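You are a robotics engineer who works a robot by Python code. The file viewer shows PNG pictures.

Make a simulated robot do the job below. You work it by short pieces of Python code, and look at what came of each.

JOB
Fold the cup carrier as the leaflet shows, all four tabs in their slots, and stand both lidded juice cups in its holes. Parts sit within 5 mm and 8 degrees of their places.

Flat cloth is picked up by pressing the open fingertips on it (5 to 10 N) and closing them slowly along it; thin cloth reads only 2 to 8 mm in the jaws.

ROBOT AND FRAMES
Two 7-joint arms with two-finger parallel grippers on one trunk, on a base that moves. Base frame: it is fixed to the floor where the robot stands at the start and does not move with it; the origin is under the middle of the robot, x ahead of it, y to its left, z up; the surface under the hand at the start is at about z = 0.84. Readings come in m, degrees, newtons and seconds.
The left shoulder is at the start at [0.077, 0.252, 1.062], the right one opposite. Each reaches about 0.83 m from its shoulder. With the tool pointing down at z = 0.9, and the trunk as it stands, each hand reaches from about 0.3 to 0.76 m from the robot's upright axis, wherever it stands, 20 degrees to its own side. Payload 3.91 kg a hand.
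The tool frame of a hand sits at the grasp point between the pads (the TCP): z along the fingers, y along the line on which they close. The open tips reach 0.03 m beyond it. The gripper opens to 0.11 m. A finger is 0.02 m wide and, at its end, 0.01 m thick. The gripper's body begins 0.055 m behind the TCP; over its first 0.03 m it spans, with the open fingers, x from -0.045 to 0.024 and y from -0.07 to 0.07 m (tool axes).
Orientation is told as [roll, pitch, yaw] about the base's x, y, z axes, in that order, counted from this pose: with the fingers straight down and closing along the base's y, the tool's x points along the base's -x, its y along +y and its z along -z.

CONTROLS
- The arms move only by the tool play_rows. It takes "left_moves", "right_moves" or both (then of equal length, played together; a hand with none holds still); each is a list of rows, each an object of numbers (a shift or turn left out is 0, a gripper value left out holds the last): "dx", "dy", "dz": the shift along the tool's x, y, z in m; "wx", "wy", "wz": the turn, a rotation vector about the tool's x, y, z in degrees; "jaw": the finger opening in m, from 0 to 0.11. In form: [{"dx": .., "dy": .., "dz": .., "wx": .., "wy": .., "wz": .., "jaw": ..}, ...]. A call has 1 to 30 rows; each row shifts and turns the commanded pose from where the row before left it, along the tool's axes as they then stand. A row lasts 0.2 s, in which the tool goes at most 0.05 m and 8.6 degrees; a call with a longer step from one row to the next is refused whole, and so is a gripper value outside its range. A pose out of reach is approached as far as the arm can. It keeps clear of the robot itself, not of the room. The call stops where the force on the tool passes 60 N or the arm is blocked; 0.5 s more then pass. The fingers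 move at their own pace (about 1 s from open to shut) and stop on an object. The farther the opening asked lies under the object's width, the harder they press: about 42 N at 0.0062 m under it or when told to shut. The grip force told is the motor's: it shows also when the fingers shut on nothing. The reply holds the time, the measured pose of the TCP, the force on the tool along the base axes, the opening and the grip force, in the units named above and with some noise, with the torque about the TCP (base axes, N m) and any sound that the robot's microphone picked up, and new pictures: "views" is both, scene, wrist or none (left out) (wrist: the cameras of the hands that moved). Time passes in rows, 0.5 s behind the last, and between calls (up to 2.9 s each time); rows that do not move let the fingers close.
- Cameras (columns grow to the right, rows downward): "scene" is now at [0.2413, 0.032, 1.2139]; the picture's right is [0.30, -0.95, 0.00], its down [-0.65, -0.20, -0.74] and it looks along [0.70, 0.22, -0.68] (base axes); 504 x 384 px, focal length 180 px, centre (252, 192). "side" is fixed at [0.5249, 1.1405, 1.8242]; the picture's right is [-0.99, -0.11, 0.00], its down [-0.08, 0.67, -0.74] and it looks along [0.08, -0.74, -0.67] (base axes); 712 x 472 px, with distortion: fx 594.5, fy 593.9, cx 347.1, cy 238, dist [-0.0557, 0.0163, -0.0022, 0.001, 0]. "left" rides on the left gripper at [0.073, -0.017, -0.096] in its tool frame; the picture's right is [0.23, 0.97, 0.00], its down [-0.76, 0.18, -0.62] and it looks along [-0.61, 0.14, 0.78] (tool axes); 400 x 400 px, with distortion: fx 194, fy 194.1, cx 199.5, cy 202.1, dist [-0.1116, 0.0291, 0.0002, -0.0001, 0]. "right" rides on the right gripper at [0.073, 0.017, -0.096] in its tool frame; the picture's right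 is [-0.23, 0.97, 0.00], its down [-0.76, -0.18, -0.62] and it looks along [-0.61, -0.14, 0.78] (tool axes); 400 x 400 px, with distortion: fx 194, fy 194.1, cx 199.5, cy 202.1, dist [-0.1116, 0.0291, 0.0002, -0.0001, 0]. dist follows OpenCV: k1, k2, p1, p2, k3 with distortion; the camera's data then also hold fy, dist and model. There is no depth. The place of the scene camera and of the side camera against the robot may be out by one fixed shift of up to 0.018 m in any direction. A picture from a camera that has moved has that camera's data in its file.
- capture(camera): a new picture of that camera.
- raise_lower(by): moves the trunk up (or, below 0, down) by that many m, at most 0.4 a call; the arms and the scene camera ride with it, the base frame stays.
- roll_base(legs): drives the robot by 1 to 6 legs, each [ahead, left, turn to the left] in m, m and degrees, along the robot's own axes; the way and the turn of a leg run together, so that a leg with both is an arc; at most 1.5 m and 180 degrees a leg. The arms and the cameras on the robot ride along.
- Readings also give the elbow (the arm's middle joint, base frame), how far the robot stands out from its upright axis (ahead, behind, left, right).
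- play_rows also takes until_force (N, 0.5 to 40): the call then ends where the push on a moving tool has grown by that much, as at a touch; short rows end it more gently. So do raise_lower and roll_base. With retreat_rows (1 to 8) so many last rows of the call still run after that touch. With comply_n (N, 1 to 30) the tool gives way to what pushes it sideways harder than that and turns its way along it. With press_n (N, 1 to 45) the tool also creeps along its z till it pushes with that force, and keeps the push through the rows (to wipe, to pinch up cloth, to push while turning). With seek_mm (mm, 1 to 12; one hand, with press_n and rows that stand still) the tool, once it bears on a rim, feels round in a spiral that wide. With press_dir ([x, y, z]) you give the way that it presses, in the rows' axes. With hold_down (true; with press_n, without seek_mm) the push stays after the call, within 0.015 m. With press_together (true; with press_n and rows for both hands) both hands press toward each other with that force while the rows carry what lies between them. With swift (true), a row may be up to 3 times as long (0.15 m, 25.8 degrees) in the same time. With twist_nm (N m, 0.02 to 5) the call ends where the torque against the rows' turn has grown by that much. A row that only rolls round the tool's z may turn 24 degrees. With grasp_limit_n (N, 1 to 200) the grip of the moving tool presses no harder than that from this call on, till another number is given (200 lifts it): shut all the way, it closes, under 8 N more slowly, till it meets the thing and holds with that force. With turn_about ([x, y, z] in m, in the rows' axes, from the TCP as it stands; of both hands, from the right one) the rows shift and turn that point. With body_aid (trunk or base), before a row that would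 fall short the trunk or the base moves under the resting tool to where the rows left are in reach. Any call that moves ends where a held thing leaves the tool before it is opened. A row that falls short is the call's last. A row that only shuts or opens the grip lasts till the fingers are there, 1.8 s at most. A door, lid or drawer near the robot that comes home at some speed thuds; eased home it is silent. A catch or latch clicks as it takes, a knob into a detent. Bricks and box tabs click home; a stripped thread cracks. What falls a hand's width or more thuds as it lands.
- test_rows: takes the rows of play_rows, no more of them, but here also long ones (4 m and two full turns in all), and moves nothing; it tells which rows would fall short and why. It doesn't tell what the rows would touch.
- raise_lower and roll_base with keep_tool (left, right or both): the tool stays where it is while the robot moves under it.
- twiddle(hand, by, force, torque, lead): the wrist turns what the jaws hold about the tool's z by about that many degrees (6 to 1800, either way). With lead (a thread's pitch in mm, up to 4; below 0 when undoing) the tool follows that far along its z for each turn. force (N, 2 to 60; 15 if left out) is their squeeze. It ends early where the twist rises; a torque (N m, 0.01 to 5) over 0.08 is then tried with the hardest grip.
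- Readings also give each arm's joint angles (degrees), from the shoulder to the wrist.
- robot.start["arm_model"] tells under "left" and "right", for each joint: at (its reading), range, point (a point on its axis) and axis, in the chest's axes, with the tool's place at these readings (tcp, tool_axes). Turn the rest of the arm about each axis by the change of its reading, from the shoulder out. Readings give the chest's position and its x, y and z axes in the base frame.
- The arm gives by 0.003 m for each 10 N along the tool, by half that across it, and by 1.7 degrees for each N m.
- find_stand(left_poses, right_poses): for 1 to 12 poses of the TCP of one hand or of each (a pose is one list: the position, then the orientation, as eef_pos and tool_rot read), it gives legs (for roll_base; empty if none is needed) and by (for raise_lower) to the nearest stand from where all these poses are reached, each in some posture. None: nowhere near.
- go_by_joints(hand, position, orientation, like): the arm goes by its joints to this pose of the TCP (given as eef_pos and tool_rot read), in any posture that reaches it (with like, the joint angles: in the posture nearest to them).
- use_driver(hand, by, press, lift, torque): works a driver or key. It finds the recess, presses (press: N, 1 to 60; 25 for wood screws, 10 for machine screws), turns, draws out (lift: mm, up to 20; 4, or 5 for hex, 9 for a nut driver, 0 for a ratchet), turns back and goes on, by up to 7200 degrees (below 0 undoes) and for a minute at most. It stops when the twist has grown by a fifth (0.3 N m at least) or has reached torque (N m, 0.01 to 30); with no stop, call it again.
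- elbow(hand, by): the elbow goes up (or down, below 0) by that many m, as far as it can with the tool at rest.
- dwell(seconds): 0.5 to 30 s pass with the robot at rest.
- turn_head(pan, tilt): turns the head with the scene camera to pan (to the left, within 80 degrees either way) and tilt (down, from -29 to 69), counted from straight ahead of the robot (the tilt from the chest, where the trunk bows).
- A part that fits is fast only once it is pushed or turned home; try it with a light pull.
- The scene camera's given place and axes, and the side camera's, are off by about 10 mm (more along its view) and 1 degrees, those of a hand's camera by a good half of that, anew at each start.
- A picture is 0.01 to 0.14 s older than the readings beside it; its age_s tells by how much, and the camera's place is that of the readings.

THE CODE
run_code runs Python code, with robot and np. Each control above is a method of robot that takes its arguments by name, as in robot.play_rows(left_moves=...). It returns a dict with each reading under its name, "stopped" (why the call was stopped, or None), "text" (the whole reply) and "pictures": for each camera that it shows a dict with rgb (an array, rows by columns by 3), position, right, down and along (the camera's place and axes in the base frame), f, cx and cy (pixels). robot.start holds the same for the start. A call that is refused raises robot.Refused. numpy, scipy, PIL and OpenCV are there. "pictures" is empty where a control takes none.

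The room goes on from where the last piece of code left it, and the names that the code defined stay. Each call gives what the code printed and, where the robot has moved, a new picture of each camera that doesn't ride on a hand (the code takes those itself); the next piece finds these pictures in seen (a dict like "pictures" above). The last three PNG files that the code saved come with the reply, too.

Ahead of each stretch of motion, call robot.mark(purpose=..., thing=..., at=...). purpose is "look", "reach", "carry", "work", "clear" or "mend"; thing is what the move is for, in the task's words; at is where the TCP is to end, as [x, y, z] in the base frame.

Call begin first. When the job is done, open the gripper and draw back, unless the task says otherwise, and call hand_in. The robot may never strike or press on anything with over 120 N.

Request:
begin()

```text
The code runs in /workdir/runs/start0.
time: 0.0
left_eef_pos: [0.3994, 0.2989, 1.0826]
left_tool_rot: [0.0, 0.0, -0.1]
left_force: [-0.4, -0.1, 0.9]
left_torque: [0.0, 0.01, 0.01]
left_gripper_width: 0.1101
left_grip_force: 0.0
left_joint angles: [12.2, 126.8, 43.5, 116.8, -51.4, 89.2, -133.2]
left_elbow: [0.1721, 0.5046, 1.2577]
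right_eef_pos: [0.3205, -0.3777, 1.1082]
right_tool_rot: [0.0, -0.1, -0.1]
right_force: [-0.4, -1.1, -0.3]
right_torque: [-0.02, 0.01, 0.0]
right_gripper_width: 0.1099
right_grip_force: 0.1
right_joint angles: [47.6, 122.3, 13.3, 122.5, -47.5, 95.6, -145.8]
right_elbow: [0.0582, -0.5305, 1.2473]
trunk travel left (down, up): [-0.325, 0.189]
robot x, y, heading: [-0.0004, 0.0004, 0.1]
stands out: [0.451, 0.311, 0.586, 0.611]
chest position: [0.0594, -0.0001, 1.0727]
chest axes: [[0.8457, 0.0, -0.5337], [0.0, 1.0, 0.0], [0.5337, 0.0, 0.8457]]
head pan, tilt: [17.3, 42.6]
at 0 s; pictures: scene, side
```

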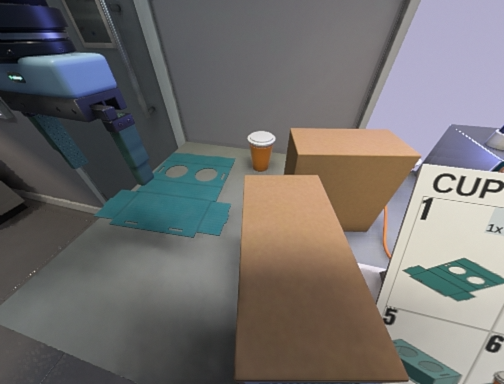

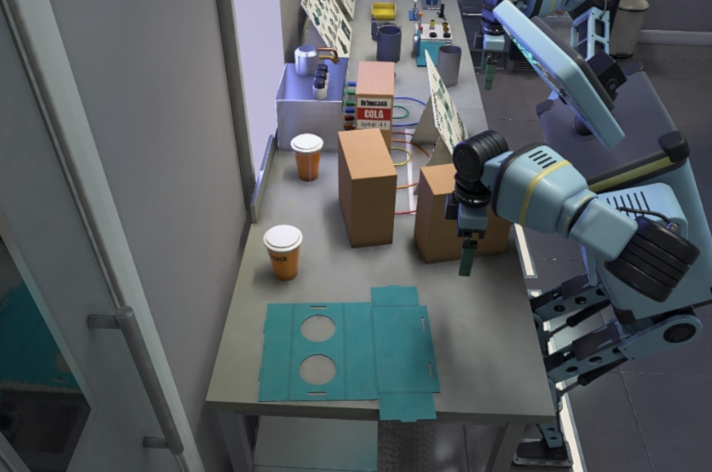

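```python
from PIL import Image
import cv2
print(robot.start.keys())
print(robot.start['text'] if 'text' in robot.start else '')
print(robot.start['arm_model'])
def save(img,name,s=1,crop=None):
    if crop: img=img[crop[1]:crop[3],crop[0]:crop[2]]
    im=Image.fromarray(np.ascontiguousarray(img))
    if s!=1: im=im.resize((int(im.width*s),int(im.height*s)),Image.LANCZOS)
    im.save(name)
P={}
for c in ['scene','side','left','right']:
    r=robot.capture(camera=c)
    P[c]=r['pictures'][c]
    print(c,{k:v for k,v in P[c].items() if k!='rgb'})
save(P['scene']['rgb'],'scene.png',2.5)
save(P['left']['rgb'],'left.png',2.5)
save(P['right']['rgb'],'right.png',2.5)
```

```text
dict_keys(['stopped', 'text', 'time', 'left_eef_pos', 'left_tool_rot', 'left_force', 'left_torque', 'left_gripper_width', 'left_grip_force', 'left_joint angles', 'left_elbow', 'right_eef_pos', 'right_tool_rot', 'right_force', 'right_torque', 'right_gripper_width', 'right_grip_force', 'right_joint angles', 'right_elbow', 'trunk travel left (down, up)', 'robot x, y, heading', 'stands out', 'chest position', 'chest axes', 'head pan, tilt', 'pictures', 'arm_model'])
time: 0.0
left_eef_pos: [0.3994, 0.2989, 1.0826]
left_tool_rot: [0.0, 0.0, -0.1]
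left_force: [-0.4, -0.1, 0.9]
left_torque: [0.0, 0.01, 0.01]
left_gripper_width: 0.1101
left_grip_force: 0.0
left_joint angles: [12.2, 126.8, 43.5, 116.8, -51.4, 89.2, -133.2]
left_elbow: [0.1721, 0.5046, 1.2577]
right_eef_pos: [0.3205, -0.3777, 1.1082]
right_tool_rot: [0.0, -0.1, -0.1]
right_force: [-0.4, -1.1, -0.3]
right_torque: [-0.02, 0.01, 0.0]
right_gripper_width: 0.1099
right_grip_force: 0.1
right_joint angles: [47.6, 122.3, 13.3, 122.5, -47.5, 95.6, -145.8]
right_elbow: [0.0582, -0.5305, 1.2473]
trunk travel left (down, up): [-0.325, 0.189]
robot x, y, heading: [-0.0004, 0.0004, 0.1]
stands out: [0.451, 0.311, 0.586, 0.611]
chest position: [0.0594, -0.0001, 1.0727]
chest axes: [[0.8457, 0.0, -0.5337], [0.0, 1.0, 0.0], [0.5337, 0.0, 0.8457]]
head pan, tilt: [17.3, 42.6]
{'left': {'at': [12.16, 126.83, 43.51, 116.77, -51.43, 89.21, -133.18], 'range': [[-66.0, 170.0], [-23.0, 147.0], [-147.0, 147.0], [2.0, 144.0], [-164.0, 164.0], [-115.0, 115.0], [-172.0, 172.0]], 'point': [[0.02, 0.182, 0.0], [0.02, 0.252, 0.0], [0.0074, 0.3319, 0.0585], [-0.0042, 0.506, 0.2158], [0.058, 0.4502, 0.2755], [0.1805, 0.2979, 0.3494], [0.2098, 0.2979, 0.3029]], 'axis': [[0.0, -1.0, 0.0], [0.9776, 0.0, 0.2107], [0.1263, -0.8004, -0.586], [0.7954, 0.4347, -0.4224], [-0.5862, 0.729, -0.3535], [0.6165, 0.6845, 0.3891], [-0.5337, -0.0001, 0.8457]], 'slides': [False, False, False, False, False, False, False], 'tcp': [0.2819, 0.2979, 0.1887], 'tool_axes': [[-0.8457, -0.0002, -0.5337], [-0.0002, 1.0, -0.0001], [0.5337, 0.0001, -0.8457]]}, 'right': {'at': [47.56, 122.29, 13.28, 122.49, -47.45, 95.55, -145.83], 'range': [[-66.0, 170.0], [-23.0, 147.0], [-147.0, 147.0], [2.0, 144.0], [-164.0, 164.0], [-115.0, 115.0], [-172.0, 172.0]], 'point': [[0.02, -0.182, 0.0], [0.02, -0.252, 0.0], [-0.0194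, -0.3364, 0.036], [-0.0958, -0.5296, 0.1455], [-0.0341, -0.4942, 0.2197], [0.1006, -0.3777, 0.3288], [0.13, -0.3777, 0.2824]], 'axis': [[0.0, -1.0, 0.0], [-0.6748, 0.0, -0.738], [-0.3943, -0.8453, 0.3605], [-0.7622, 0.52, 0.3856], [0.6449, 0.5577, 0.5226], [-0.4736, 0.8283, -0.2994], [0.5347, 0.0002, -0.8451]], 'slides': [False, False, False, False, False, False, False], 'tcp': [0.2022, -0.3777, 0.1683], 'tool_axes': [[-0.8451, 0.0016, -0.5347], [0.0012, 1.0, 0.0011], [0.5347, 0.0002, -0.8451]]}}
scene {'position': array([0.2413, 0.032 , 1.2139]), 'right': array([ 0.2972, -0.9548,  0.    ]), 'down': array([-0.6464, -0.2012, -0.736 ]), 'along': array([ 0.7027,  0.2187, -0.677 ]), 'f': 180.0, 'cx': 252.0, 'cy': 192.0, 'age_s': 0.08}
side {'position': array([0.5249, 1.1405, 1.8242]), 'right': array([-0.9937, -0.112 ,  0.    ]), 'down': array([-0.0752,  0.6675, -0.7408]), 'along': array([ 0.083 , -0.7362, -0.6717]), 'f': 594.5, 'cx': 347.1, 'cy': 238.0, 'fy': 593.9, 'dist': array([-0.0557,  0.0163, -0.0022,  0.001 ,  0.    ]), 'model': 'radial', 'age_s': 0.071}
left {'position': array([0.326 , 0.2821, 1.1783]), 'right': array([-2.283e-01,  9.736e-01, -5.000e-04]), 'down': array([0.761 , 0.1788, 0.6235]), 'along': array([ 0.6071,  0.142 , -0.7818]), 'f': 194.0, 'cx': 199.5, 'cy': 202.1, 'fy': 194.1, 'dist': array([-1.116e-01,  2.910e-02,  2.000e-04, -1.000e-04,  0.000e+00]), 'model': 'radial', 'age_s': 0.07}
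right {'position': array([ 0.2483, -0.3616,  1.2025]), 'right': array([0.2287, 0.9735, 0.0015]), 'down': array([ 0.76  , -0.1795,  0.6248]), 'along': array([ 0.6085, -0.1417, -0.7809]), 'f': 194.0, 'cx': 199.5, 'cy': 202.1, 'fy': 194.1, 'dist': array([-1.116e-01,  2.910e-02,  2.000e-04, -1.000e-04,  0.000e+00]), 'model': 'radial', 'age_s': 0.07}
at 0 s; pictures: scene.png, left.png, right.png
```

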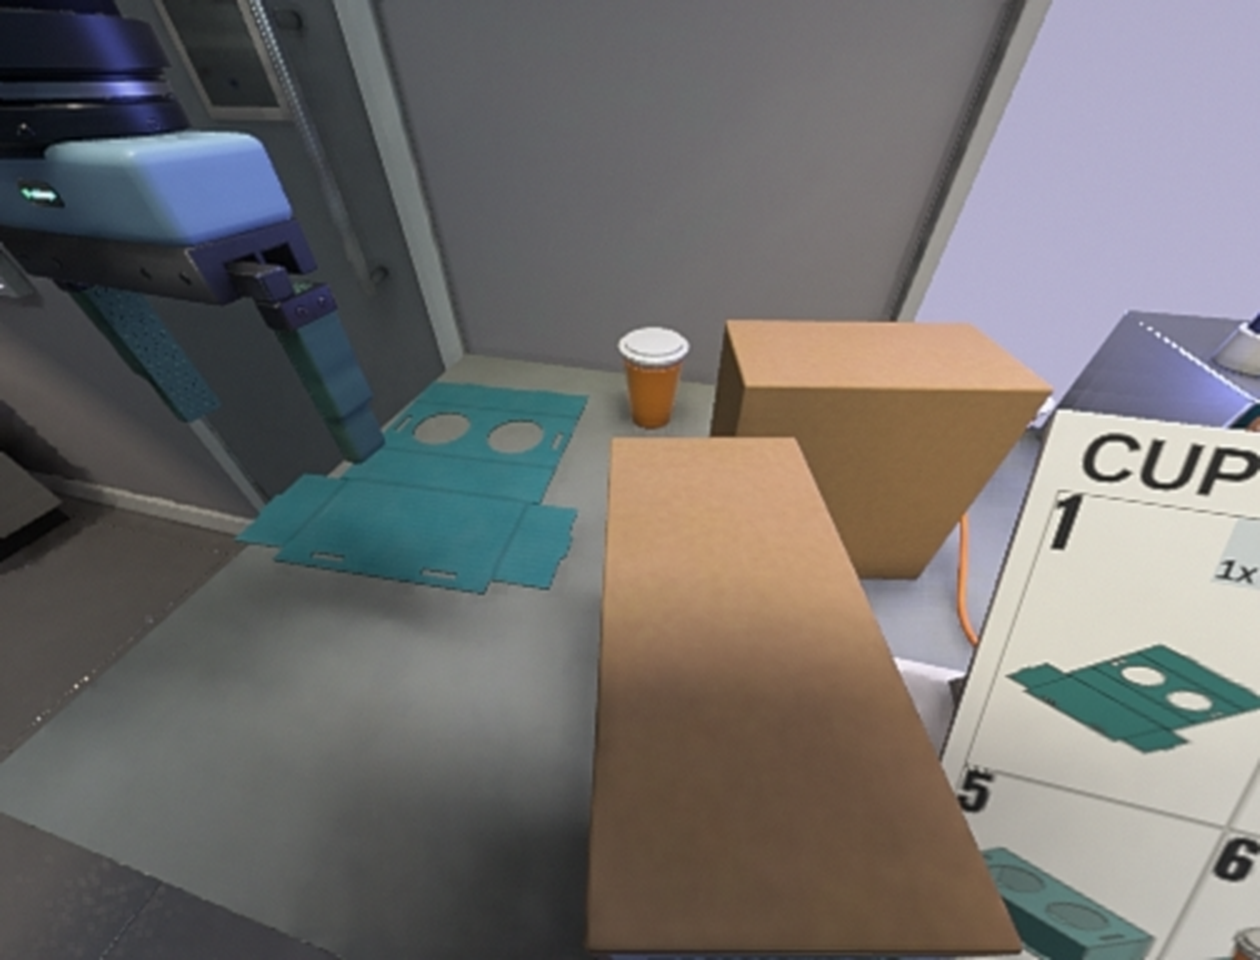

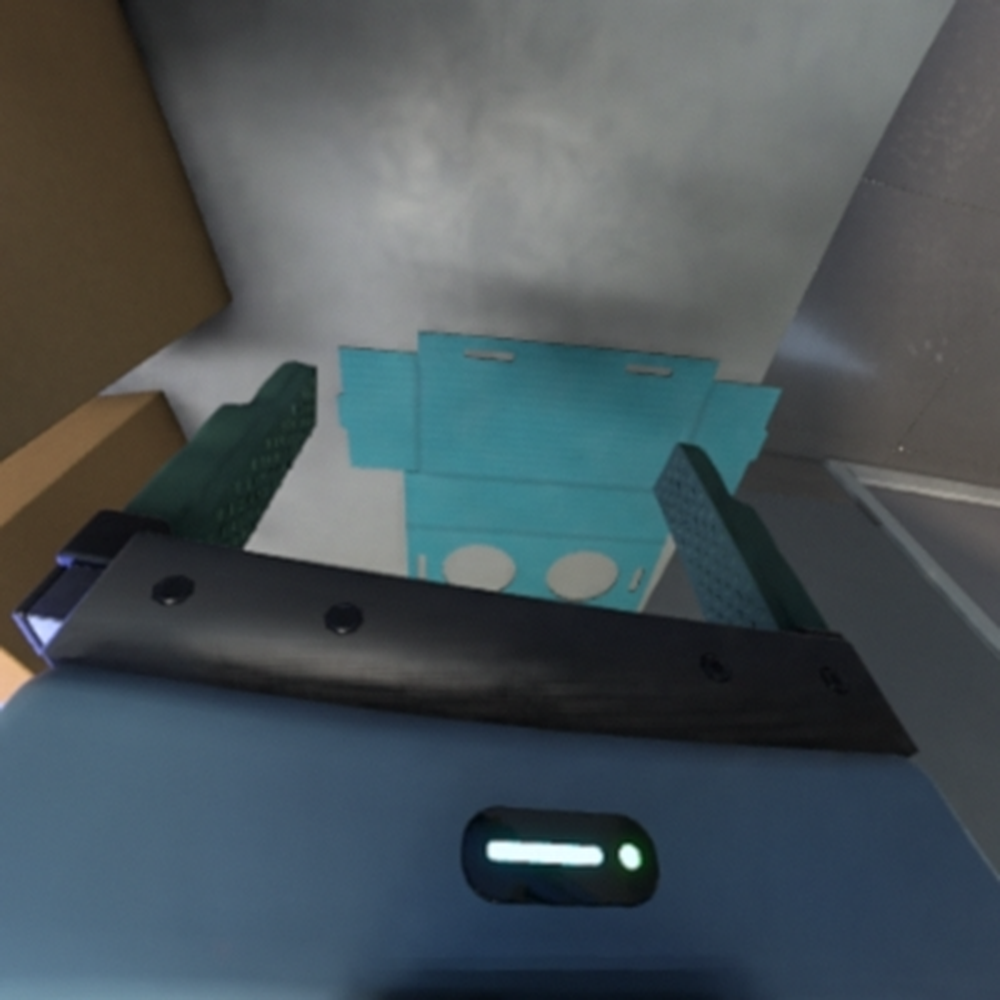

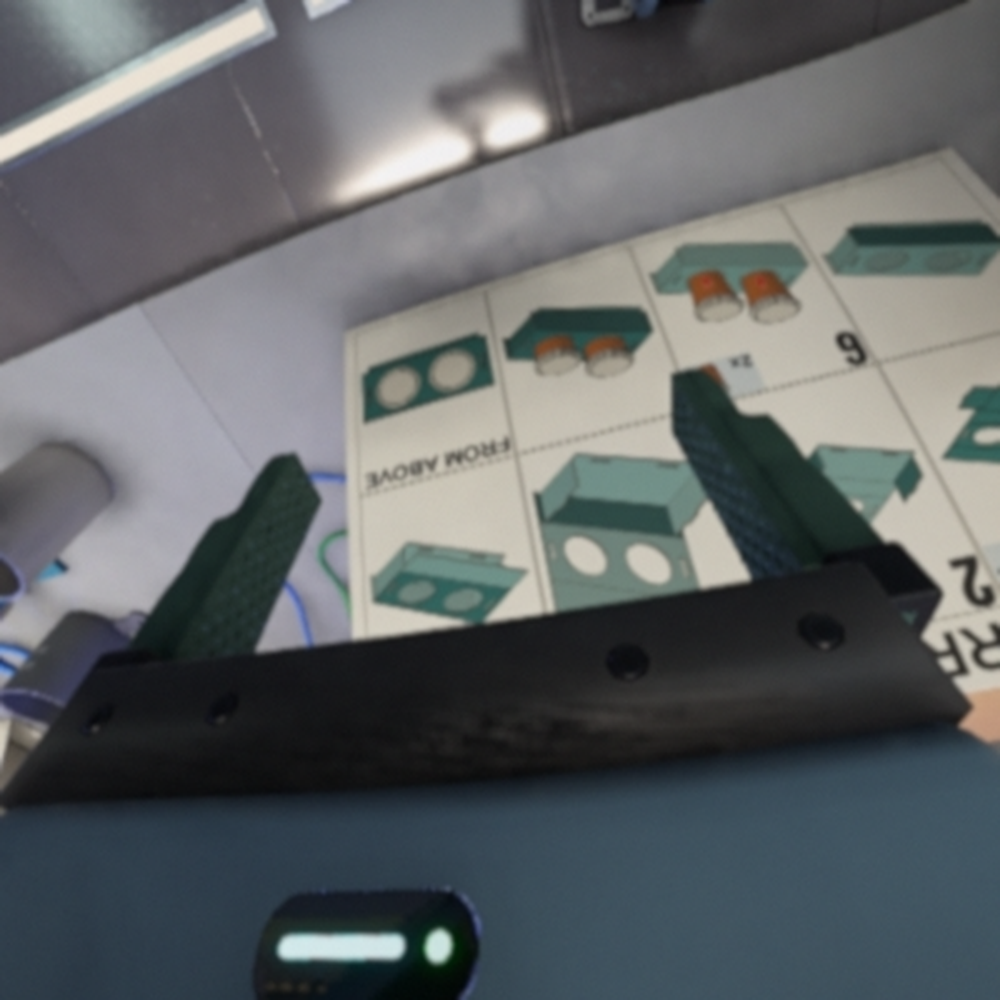

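```python
robot.mark(purpose="look",thing="leaflet",at=[0.3205,-0.3777,1.1082])
r=robot.turn_head(pan=-48,tilt=38)
P['leaf']=r['pictures']['scene']
save(P['leaf']['rgb'],'leaf.png',3)
save(P['side']['rgb'],'side.png',2.2)
```

```text
at 2 s; pictures: scene, side, leaf.png, side.png
```

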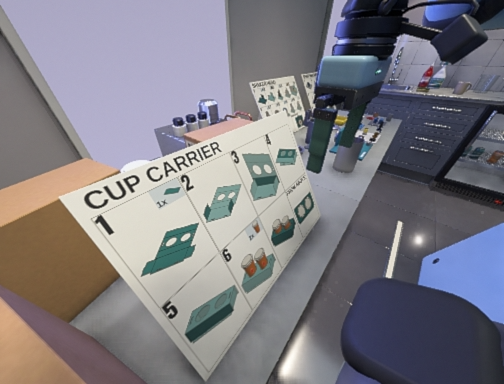

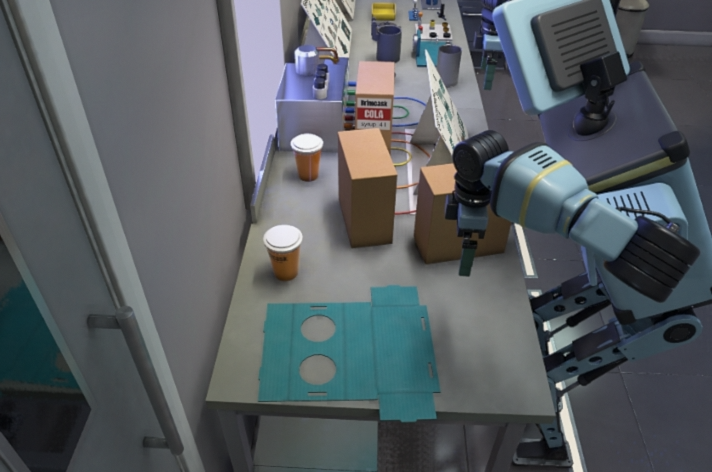

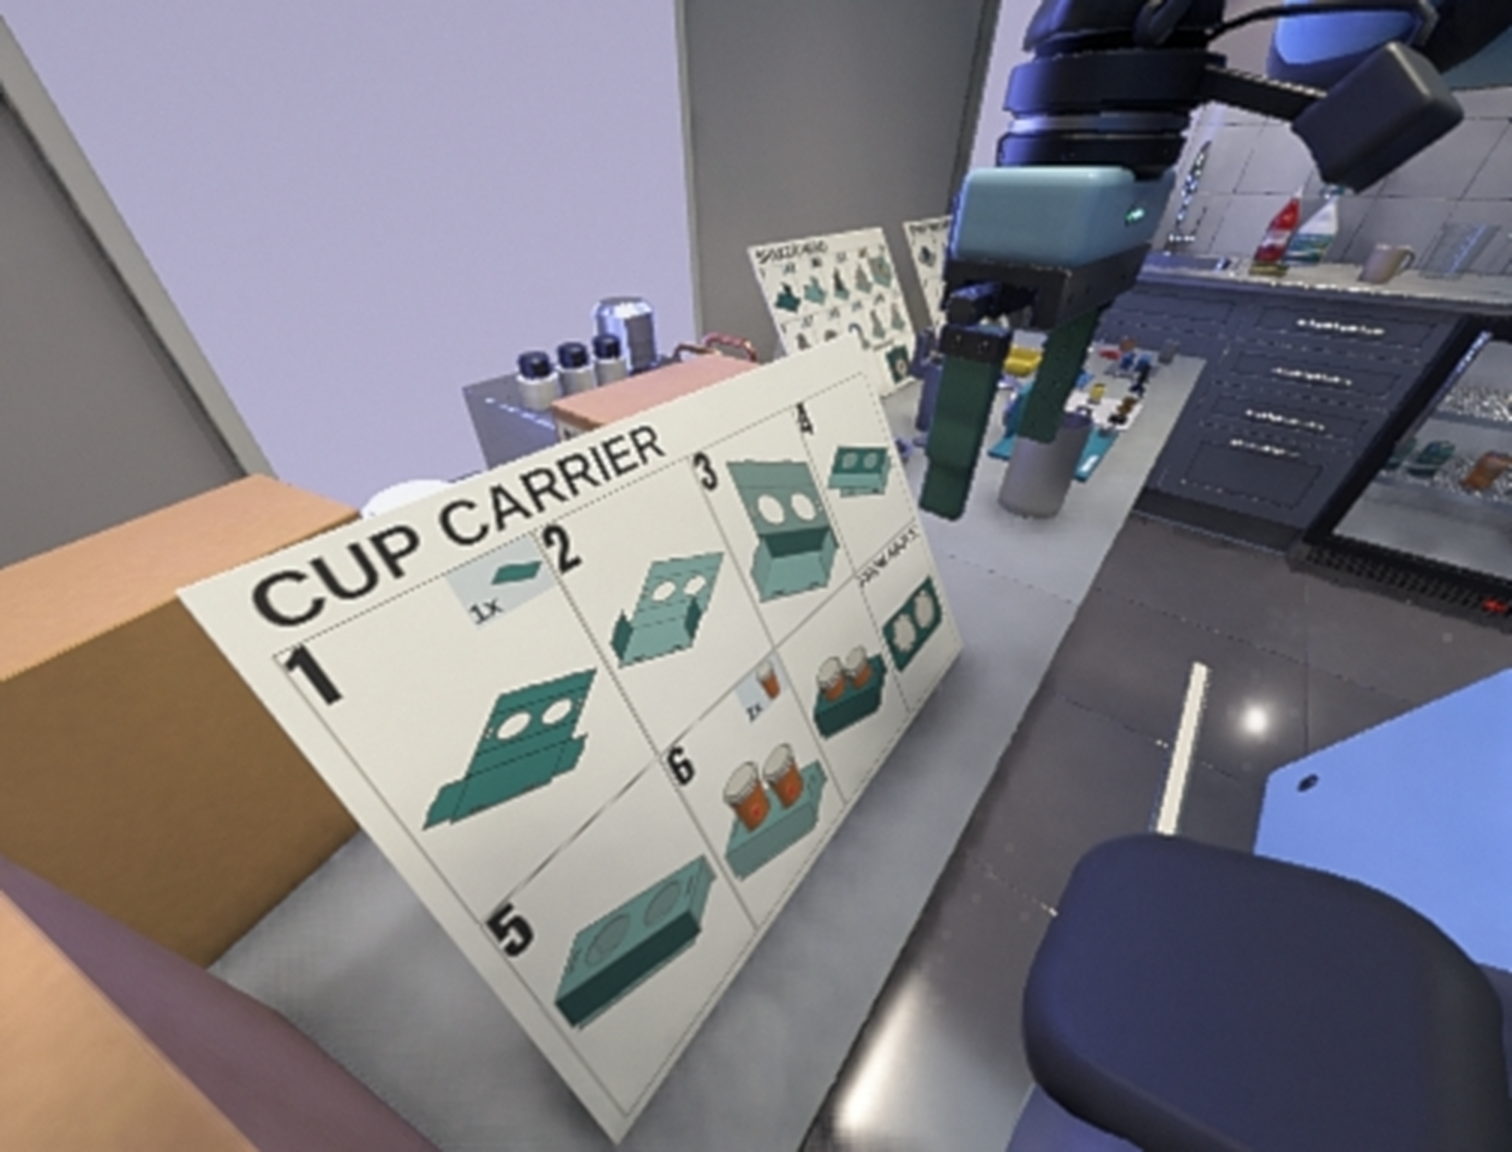

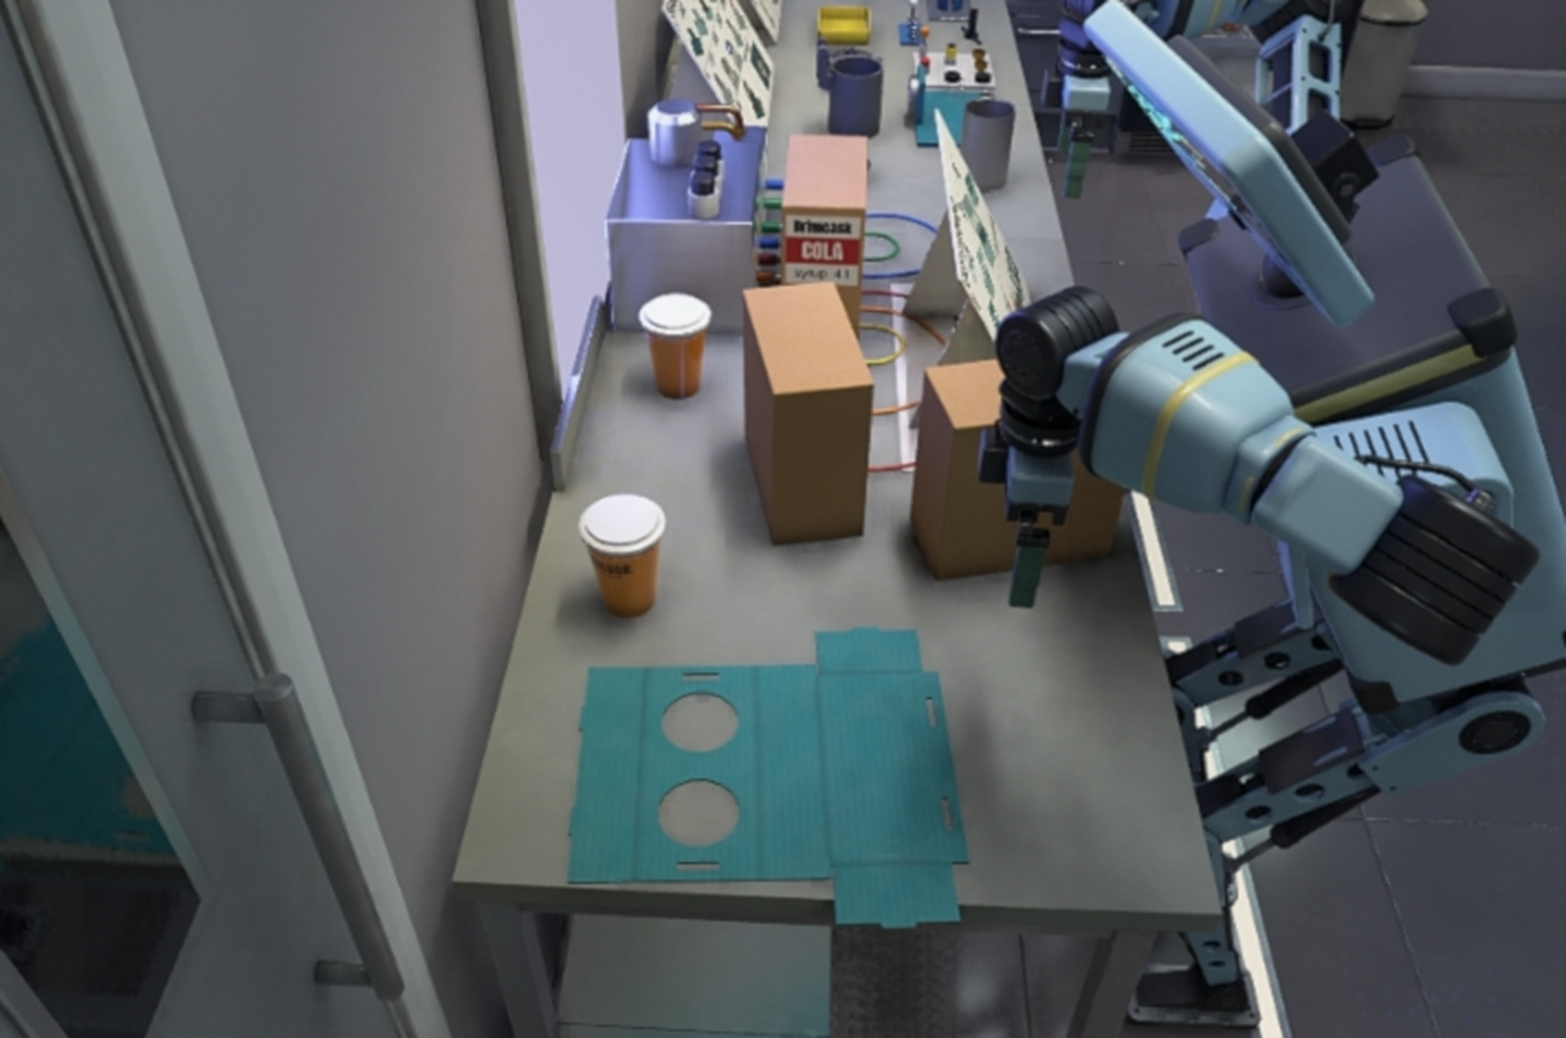

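```python
def avg(cam,n=8):
    ims=[]
    for i in range(n):
        p=robot.capture(camera=cam)['pictures'][cam]
        ims.append(p['rgb'].astype(np.float32))
    p=dict(p); p['rgb']=np.clip(np.mean(ims,0),0,255).astype(np.uint8); p['f32']=np.mean(ims,0)
    return p
A=avg('scene'); R0=avg('right'); L0=avg('left'); S0=avg('side')
src=np.float32([[178,592],[857,337],[962,650],[617,1143]])/3
W,H=1600,1000
M=cv2.getPerspectiveTransform(src,np.float32([[0,0],[W,0],[W,H],[0,H]]))
save(cv2.warpPerspective(A['rgb'],M,(W,H),flags=cv2.INTER_CUBIC),'rect.png')
save(R0['rgb'][::-1,::-1],'right.png',5,crop=(0,130,280,350))
save(S0['rgb'],'side.png',6,crop=(245,275,455,430))
```

```text
at 2 s; pictures: rect.png, right.png, side.png
```

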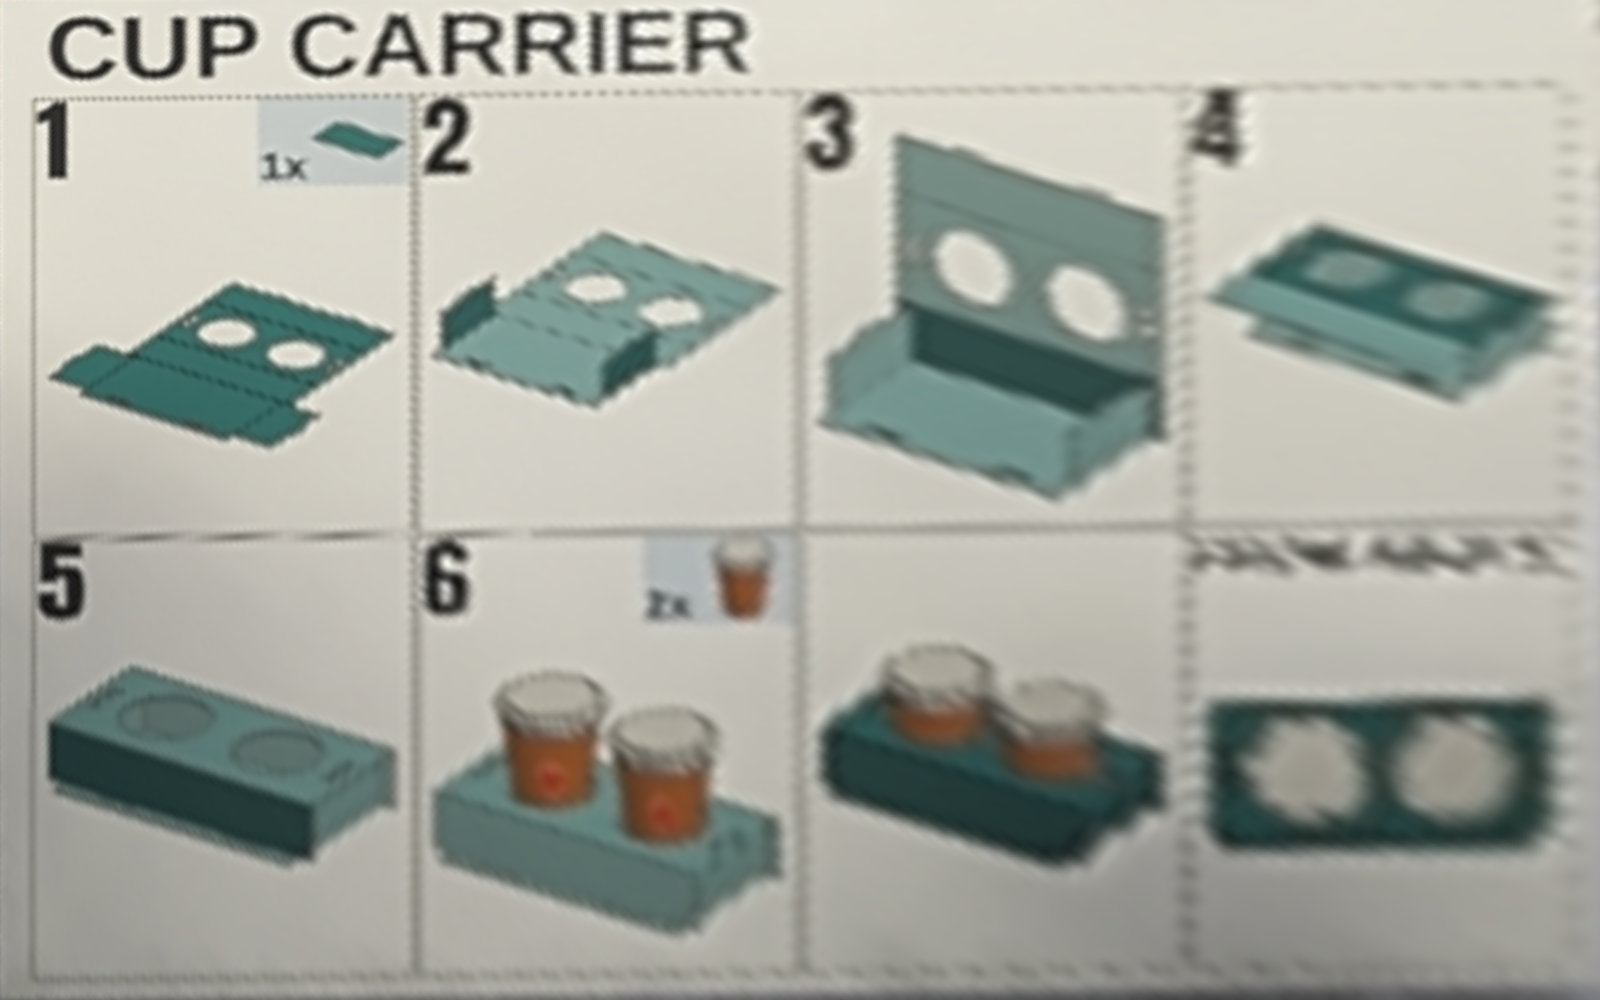

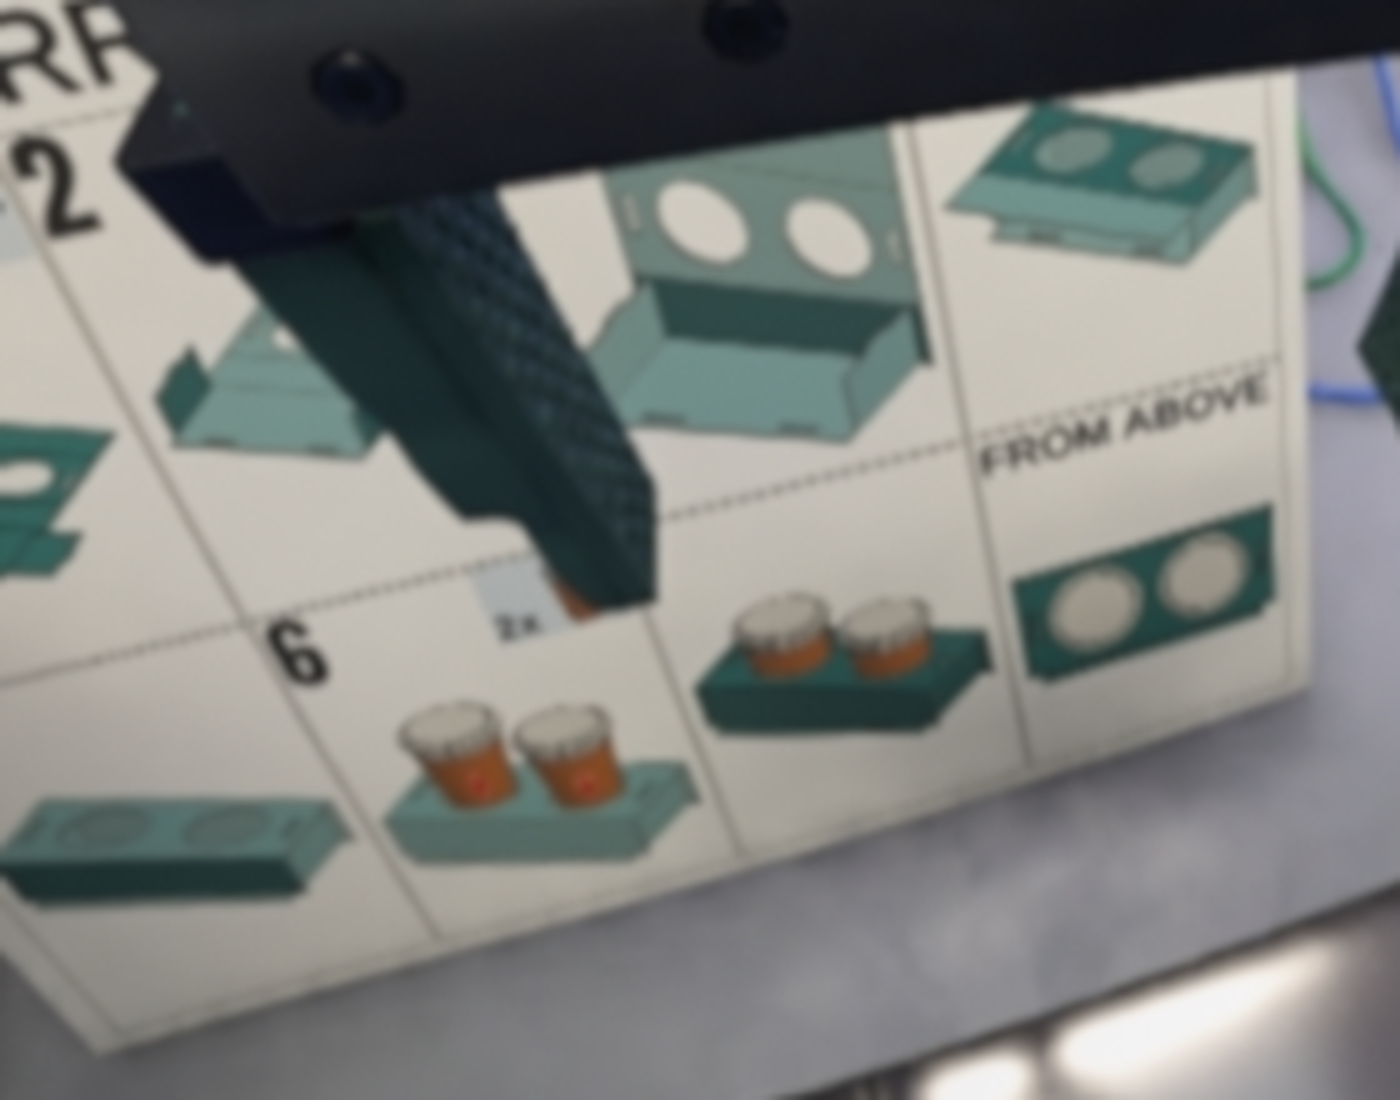

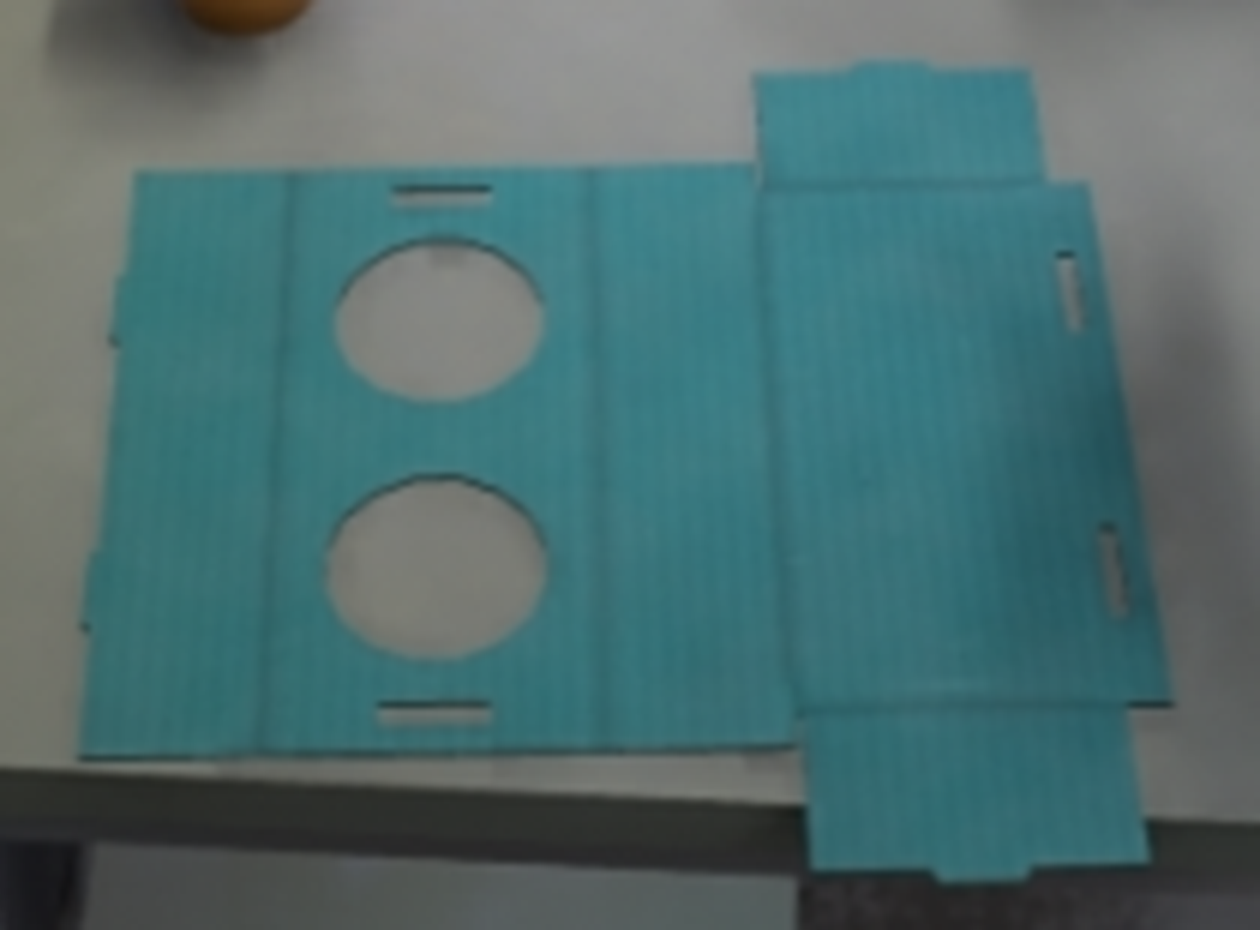

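```python
def camK(p):
    K=np.array([[p['f'],0,p['cx']],[0,p.get('fy',p['f']),p['cy']],[0,0,1.]])
    d=np.array(p.get('dist',np.zeros(5)),float)
    Rm=np.array([p['right'],p['down'],p['along']],float)
    u,_,vt=np.linalg.svd(Rm); Rm=u@vt
    return K,d,Rm,np.array(p['position'],float)
def proj(p,X):
    K,d,Rm,c=camK(p); X=np.asarray(X,float); sh=X.shape[:-1]
    Y=(X.reshape(-1,3)-c)@Rm.T
    x=Y[:,0]/Y[:,2]; y=Y[:,1]/Y[:,2]; r2=x*x+y*y
    k=1+d[0]*r2+d[1]*r2*r2+d[4]*r2**3
    xd=x*k+2*d[2]*x*y+d[3]*(r2+2*x*x); yd=y*k+d[2]*(r2+2*y*y)+2*d[3]*x*y
    uv=np.stack([K[0,0]*xd+K[0,2],K[1,1]*yd+K[1,2]],-1)
    uv[Y[:,2]<=0.005]=-1e4
    return uv.reshape(*sh,2)
def ray(p,uv):
    K,d,Rm,c=camK(p)
    q=cv2.undistortPointsIter(np.array(uv,float).reshape(-1,1,2),K,d,None,None,(cv2.TERM_CRITERIA_COUNT,50,0)).reshape(-1,2)
    v=np.c_[q,np.ones(len(q))]@Rm
    return c,v/np.linalg.norm(v,axis=1,keepdims=True)
def onz(p,uv,z):
    c,v=ray(p,uv); t=(z-c[2])/v[:,2]; return c+v*t[:,None]
def tri(obs):
    A=np.zeros((3,3));b=np.zeros(3)
    for p,uv in obs:
        c,v=ray(p,uv); v=v[0]; M=np.eye(3)-np.outer(v,v); A+=M; b+=M@c
    X=np.linalg.solve(A,b)
    return X,[np.round(proj(p,X)-uv,1) for p,uv in obs]
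def topdown(p,z,x0,x1,y0,y1,res=0.0005,grid=0.05):
    xs=np.arange(x1,x0,-res); ys=np.arange(y1,y0,-res)
    Y,X=np.meshgrid(ys,xs)
    uv=proj(p,np.stack([X,Y,np.full_like(X,z)],-1)).astype(np.float32)
    im=cv2.remap(p['rgb'],uv[...,0],uv[...,1],cv2.INTER_CUBIC)
    if grid:
        for gx in np.arange(np.ceil(x0/grid)*grid,x1,grid):
            r=int(round((x1-gx)/res)); im[r,::4]=(255,255,0); cv2.putText(im,'%.2f'%gx,(2,r-2),0,0.45,(255,255,0),1)
        for gy in np.arange(np.ceil(y0/grid)*grid,y1,grid):
            c=int(round((y1-gy)/res)); im[::4,c]=(255,255,0); cv2.putText(im,'%.2f'%gy,(c+2,12),0,0.45,(255,255,0),1)
    return im
save(topdown(S0,0.843,0.2,0.95,-0.05,0.65,0.0007),'td_side.png')
save(topdown(L0,0.843,0.2,0.95,-0.05,0.65,0.0007),'td_left.png')
save(topdown(P['scene'],0.843,0.2,0.95,-0.05,0.65,0.0007),'td_scene.png')
```

```text
at 2 s; pictures: td_side.png, td_left.png, td_scene.png
```

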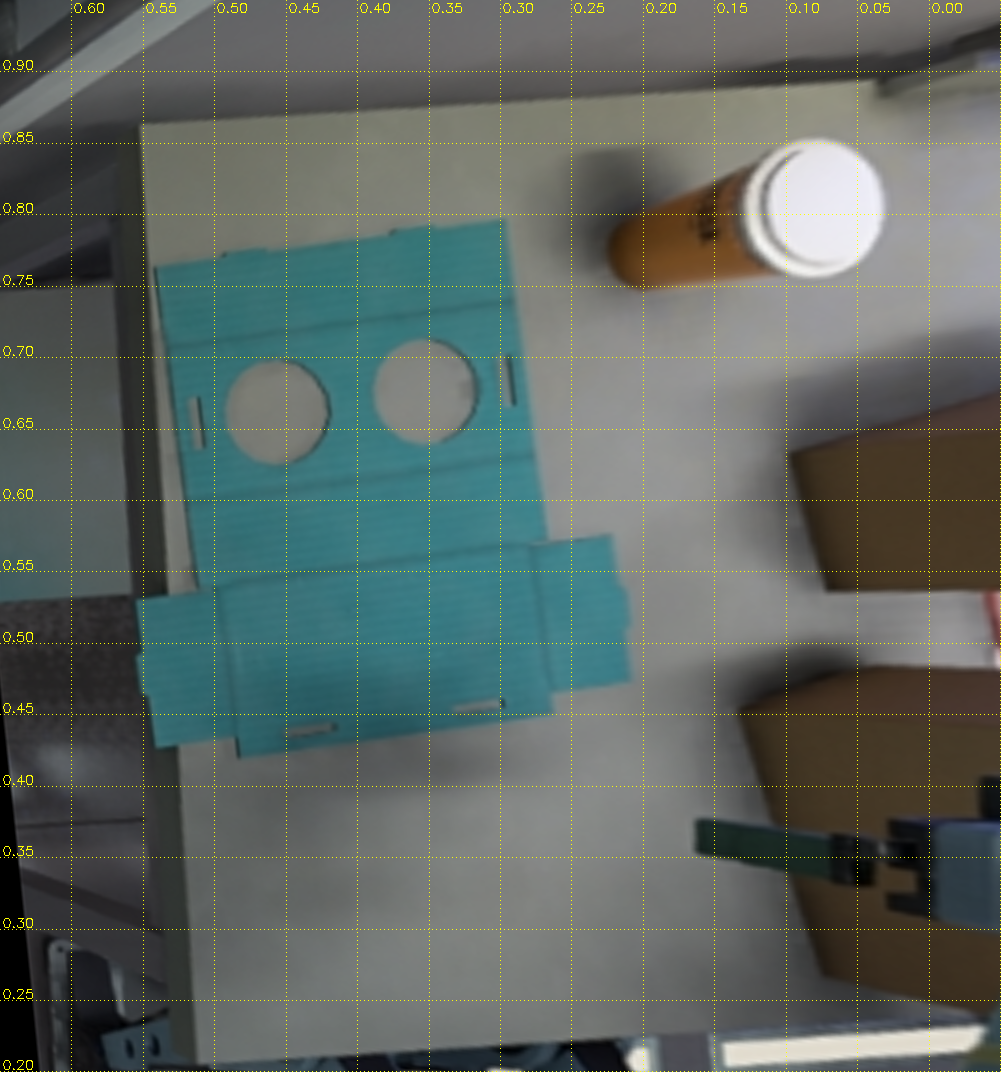

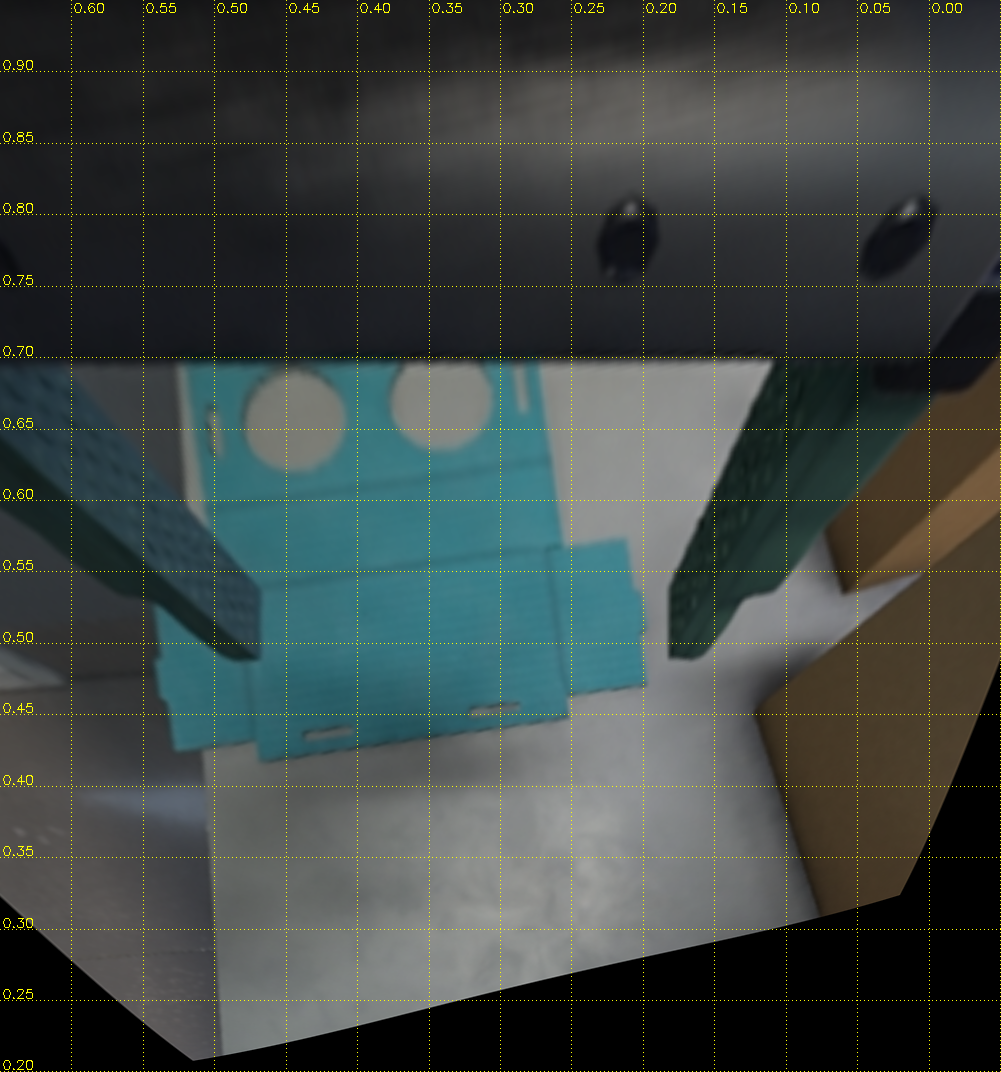

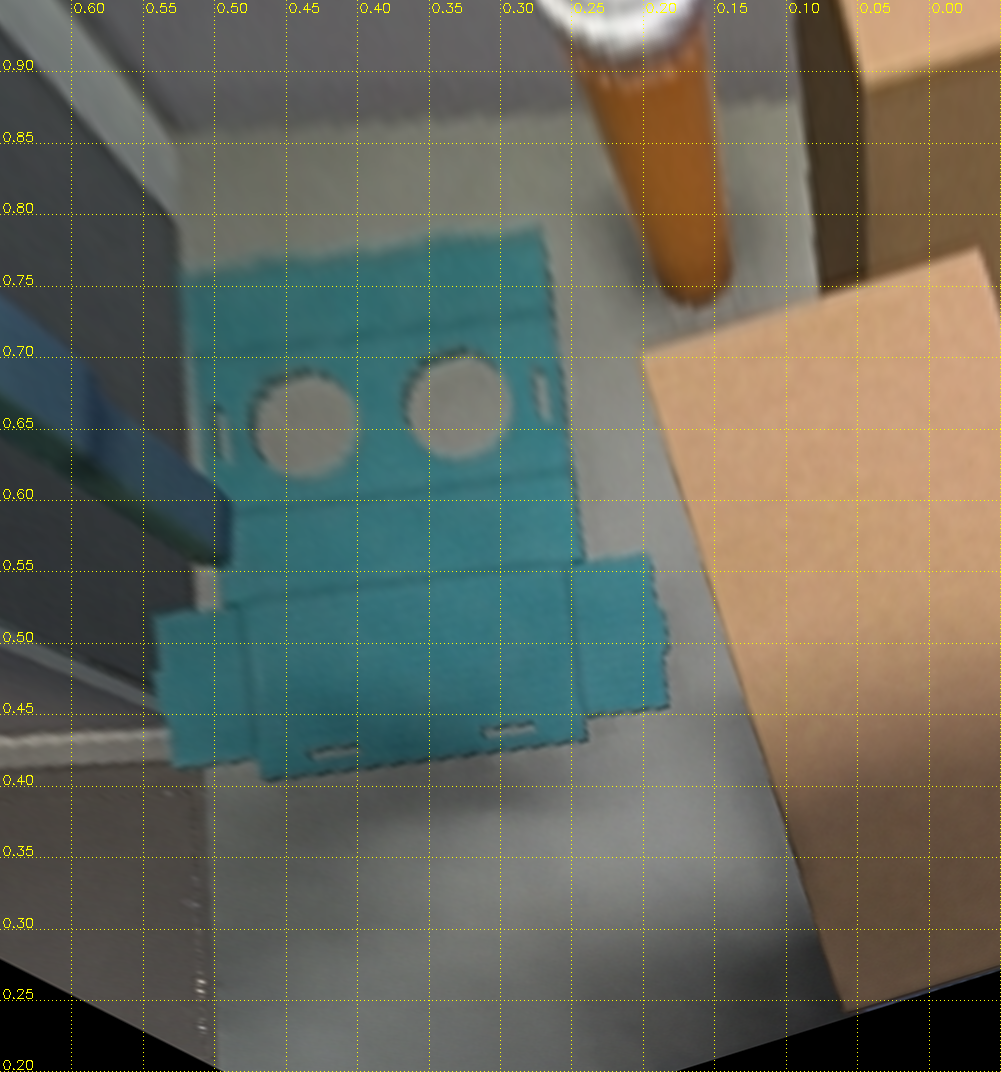

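```python
save(S0['rgb'],'side_legs.png',4,crop=(440,230,712,472))
save(S0['rgb'],'side_cups.png',4,crop=(240,100,530,300))
save(R0['rgb'],'right0.png',2.5)
print(robot.find_stand(right_poses=[[0.5,0.22,0.87,0,0,-83],[0.47,0.38,0.87,0,-40,7]],left_poses=[[0.48,0.52,0.87,0,0,97],[0.63,0.55,0.84,-55,0,0]]))
print(robot.find_stand(right_poses=[[0.78,-0.13,0.95,0,0,0]]))
print(robot.find_stand(right_poses=[[0.78,-0.13,0.95,0,-30,0]]))
```

```text
{'stopped': None, 'text': 'legs: [[0.0, 0.225, 0.0]]\nby: -0.1', 'legs': [[0.0, 0.225, 0.0]], 'by': -0.1, 'pictures': {}}
{'stopped': None, 'text': 'legs: [[0.15, 0.0, 0.0], [0.0, 0.0, 15.0]]\nby: 0.1', 'legs': [[0.15, 0.0, 0.0], [0.0, 0.0, 15.0]], 'by': 0.1, 'pictures': {}}
{'stopped': None, 'text': 'legs: [[0.075, 0.0, 0.0], [0.0, 0.0, 15.0]]\nby: 0.0', 'legs': [[0.075, 0.0, 0.0], [0.0, 0.0, 15.0]], 'by': 0.0, 'pictures': {}}
at 2 s; pictures: scene, side, side_legs.png, side_cups.png, right0.png
```

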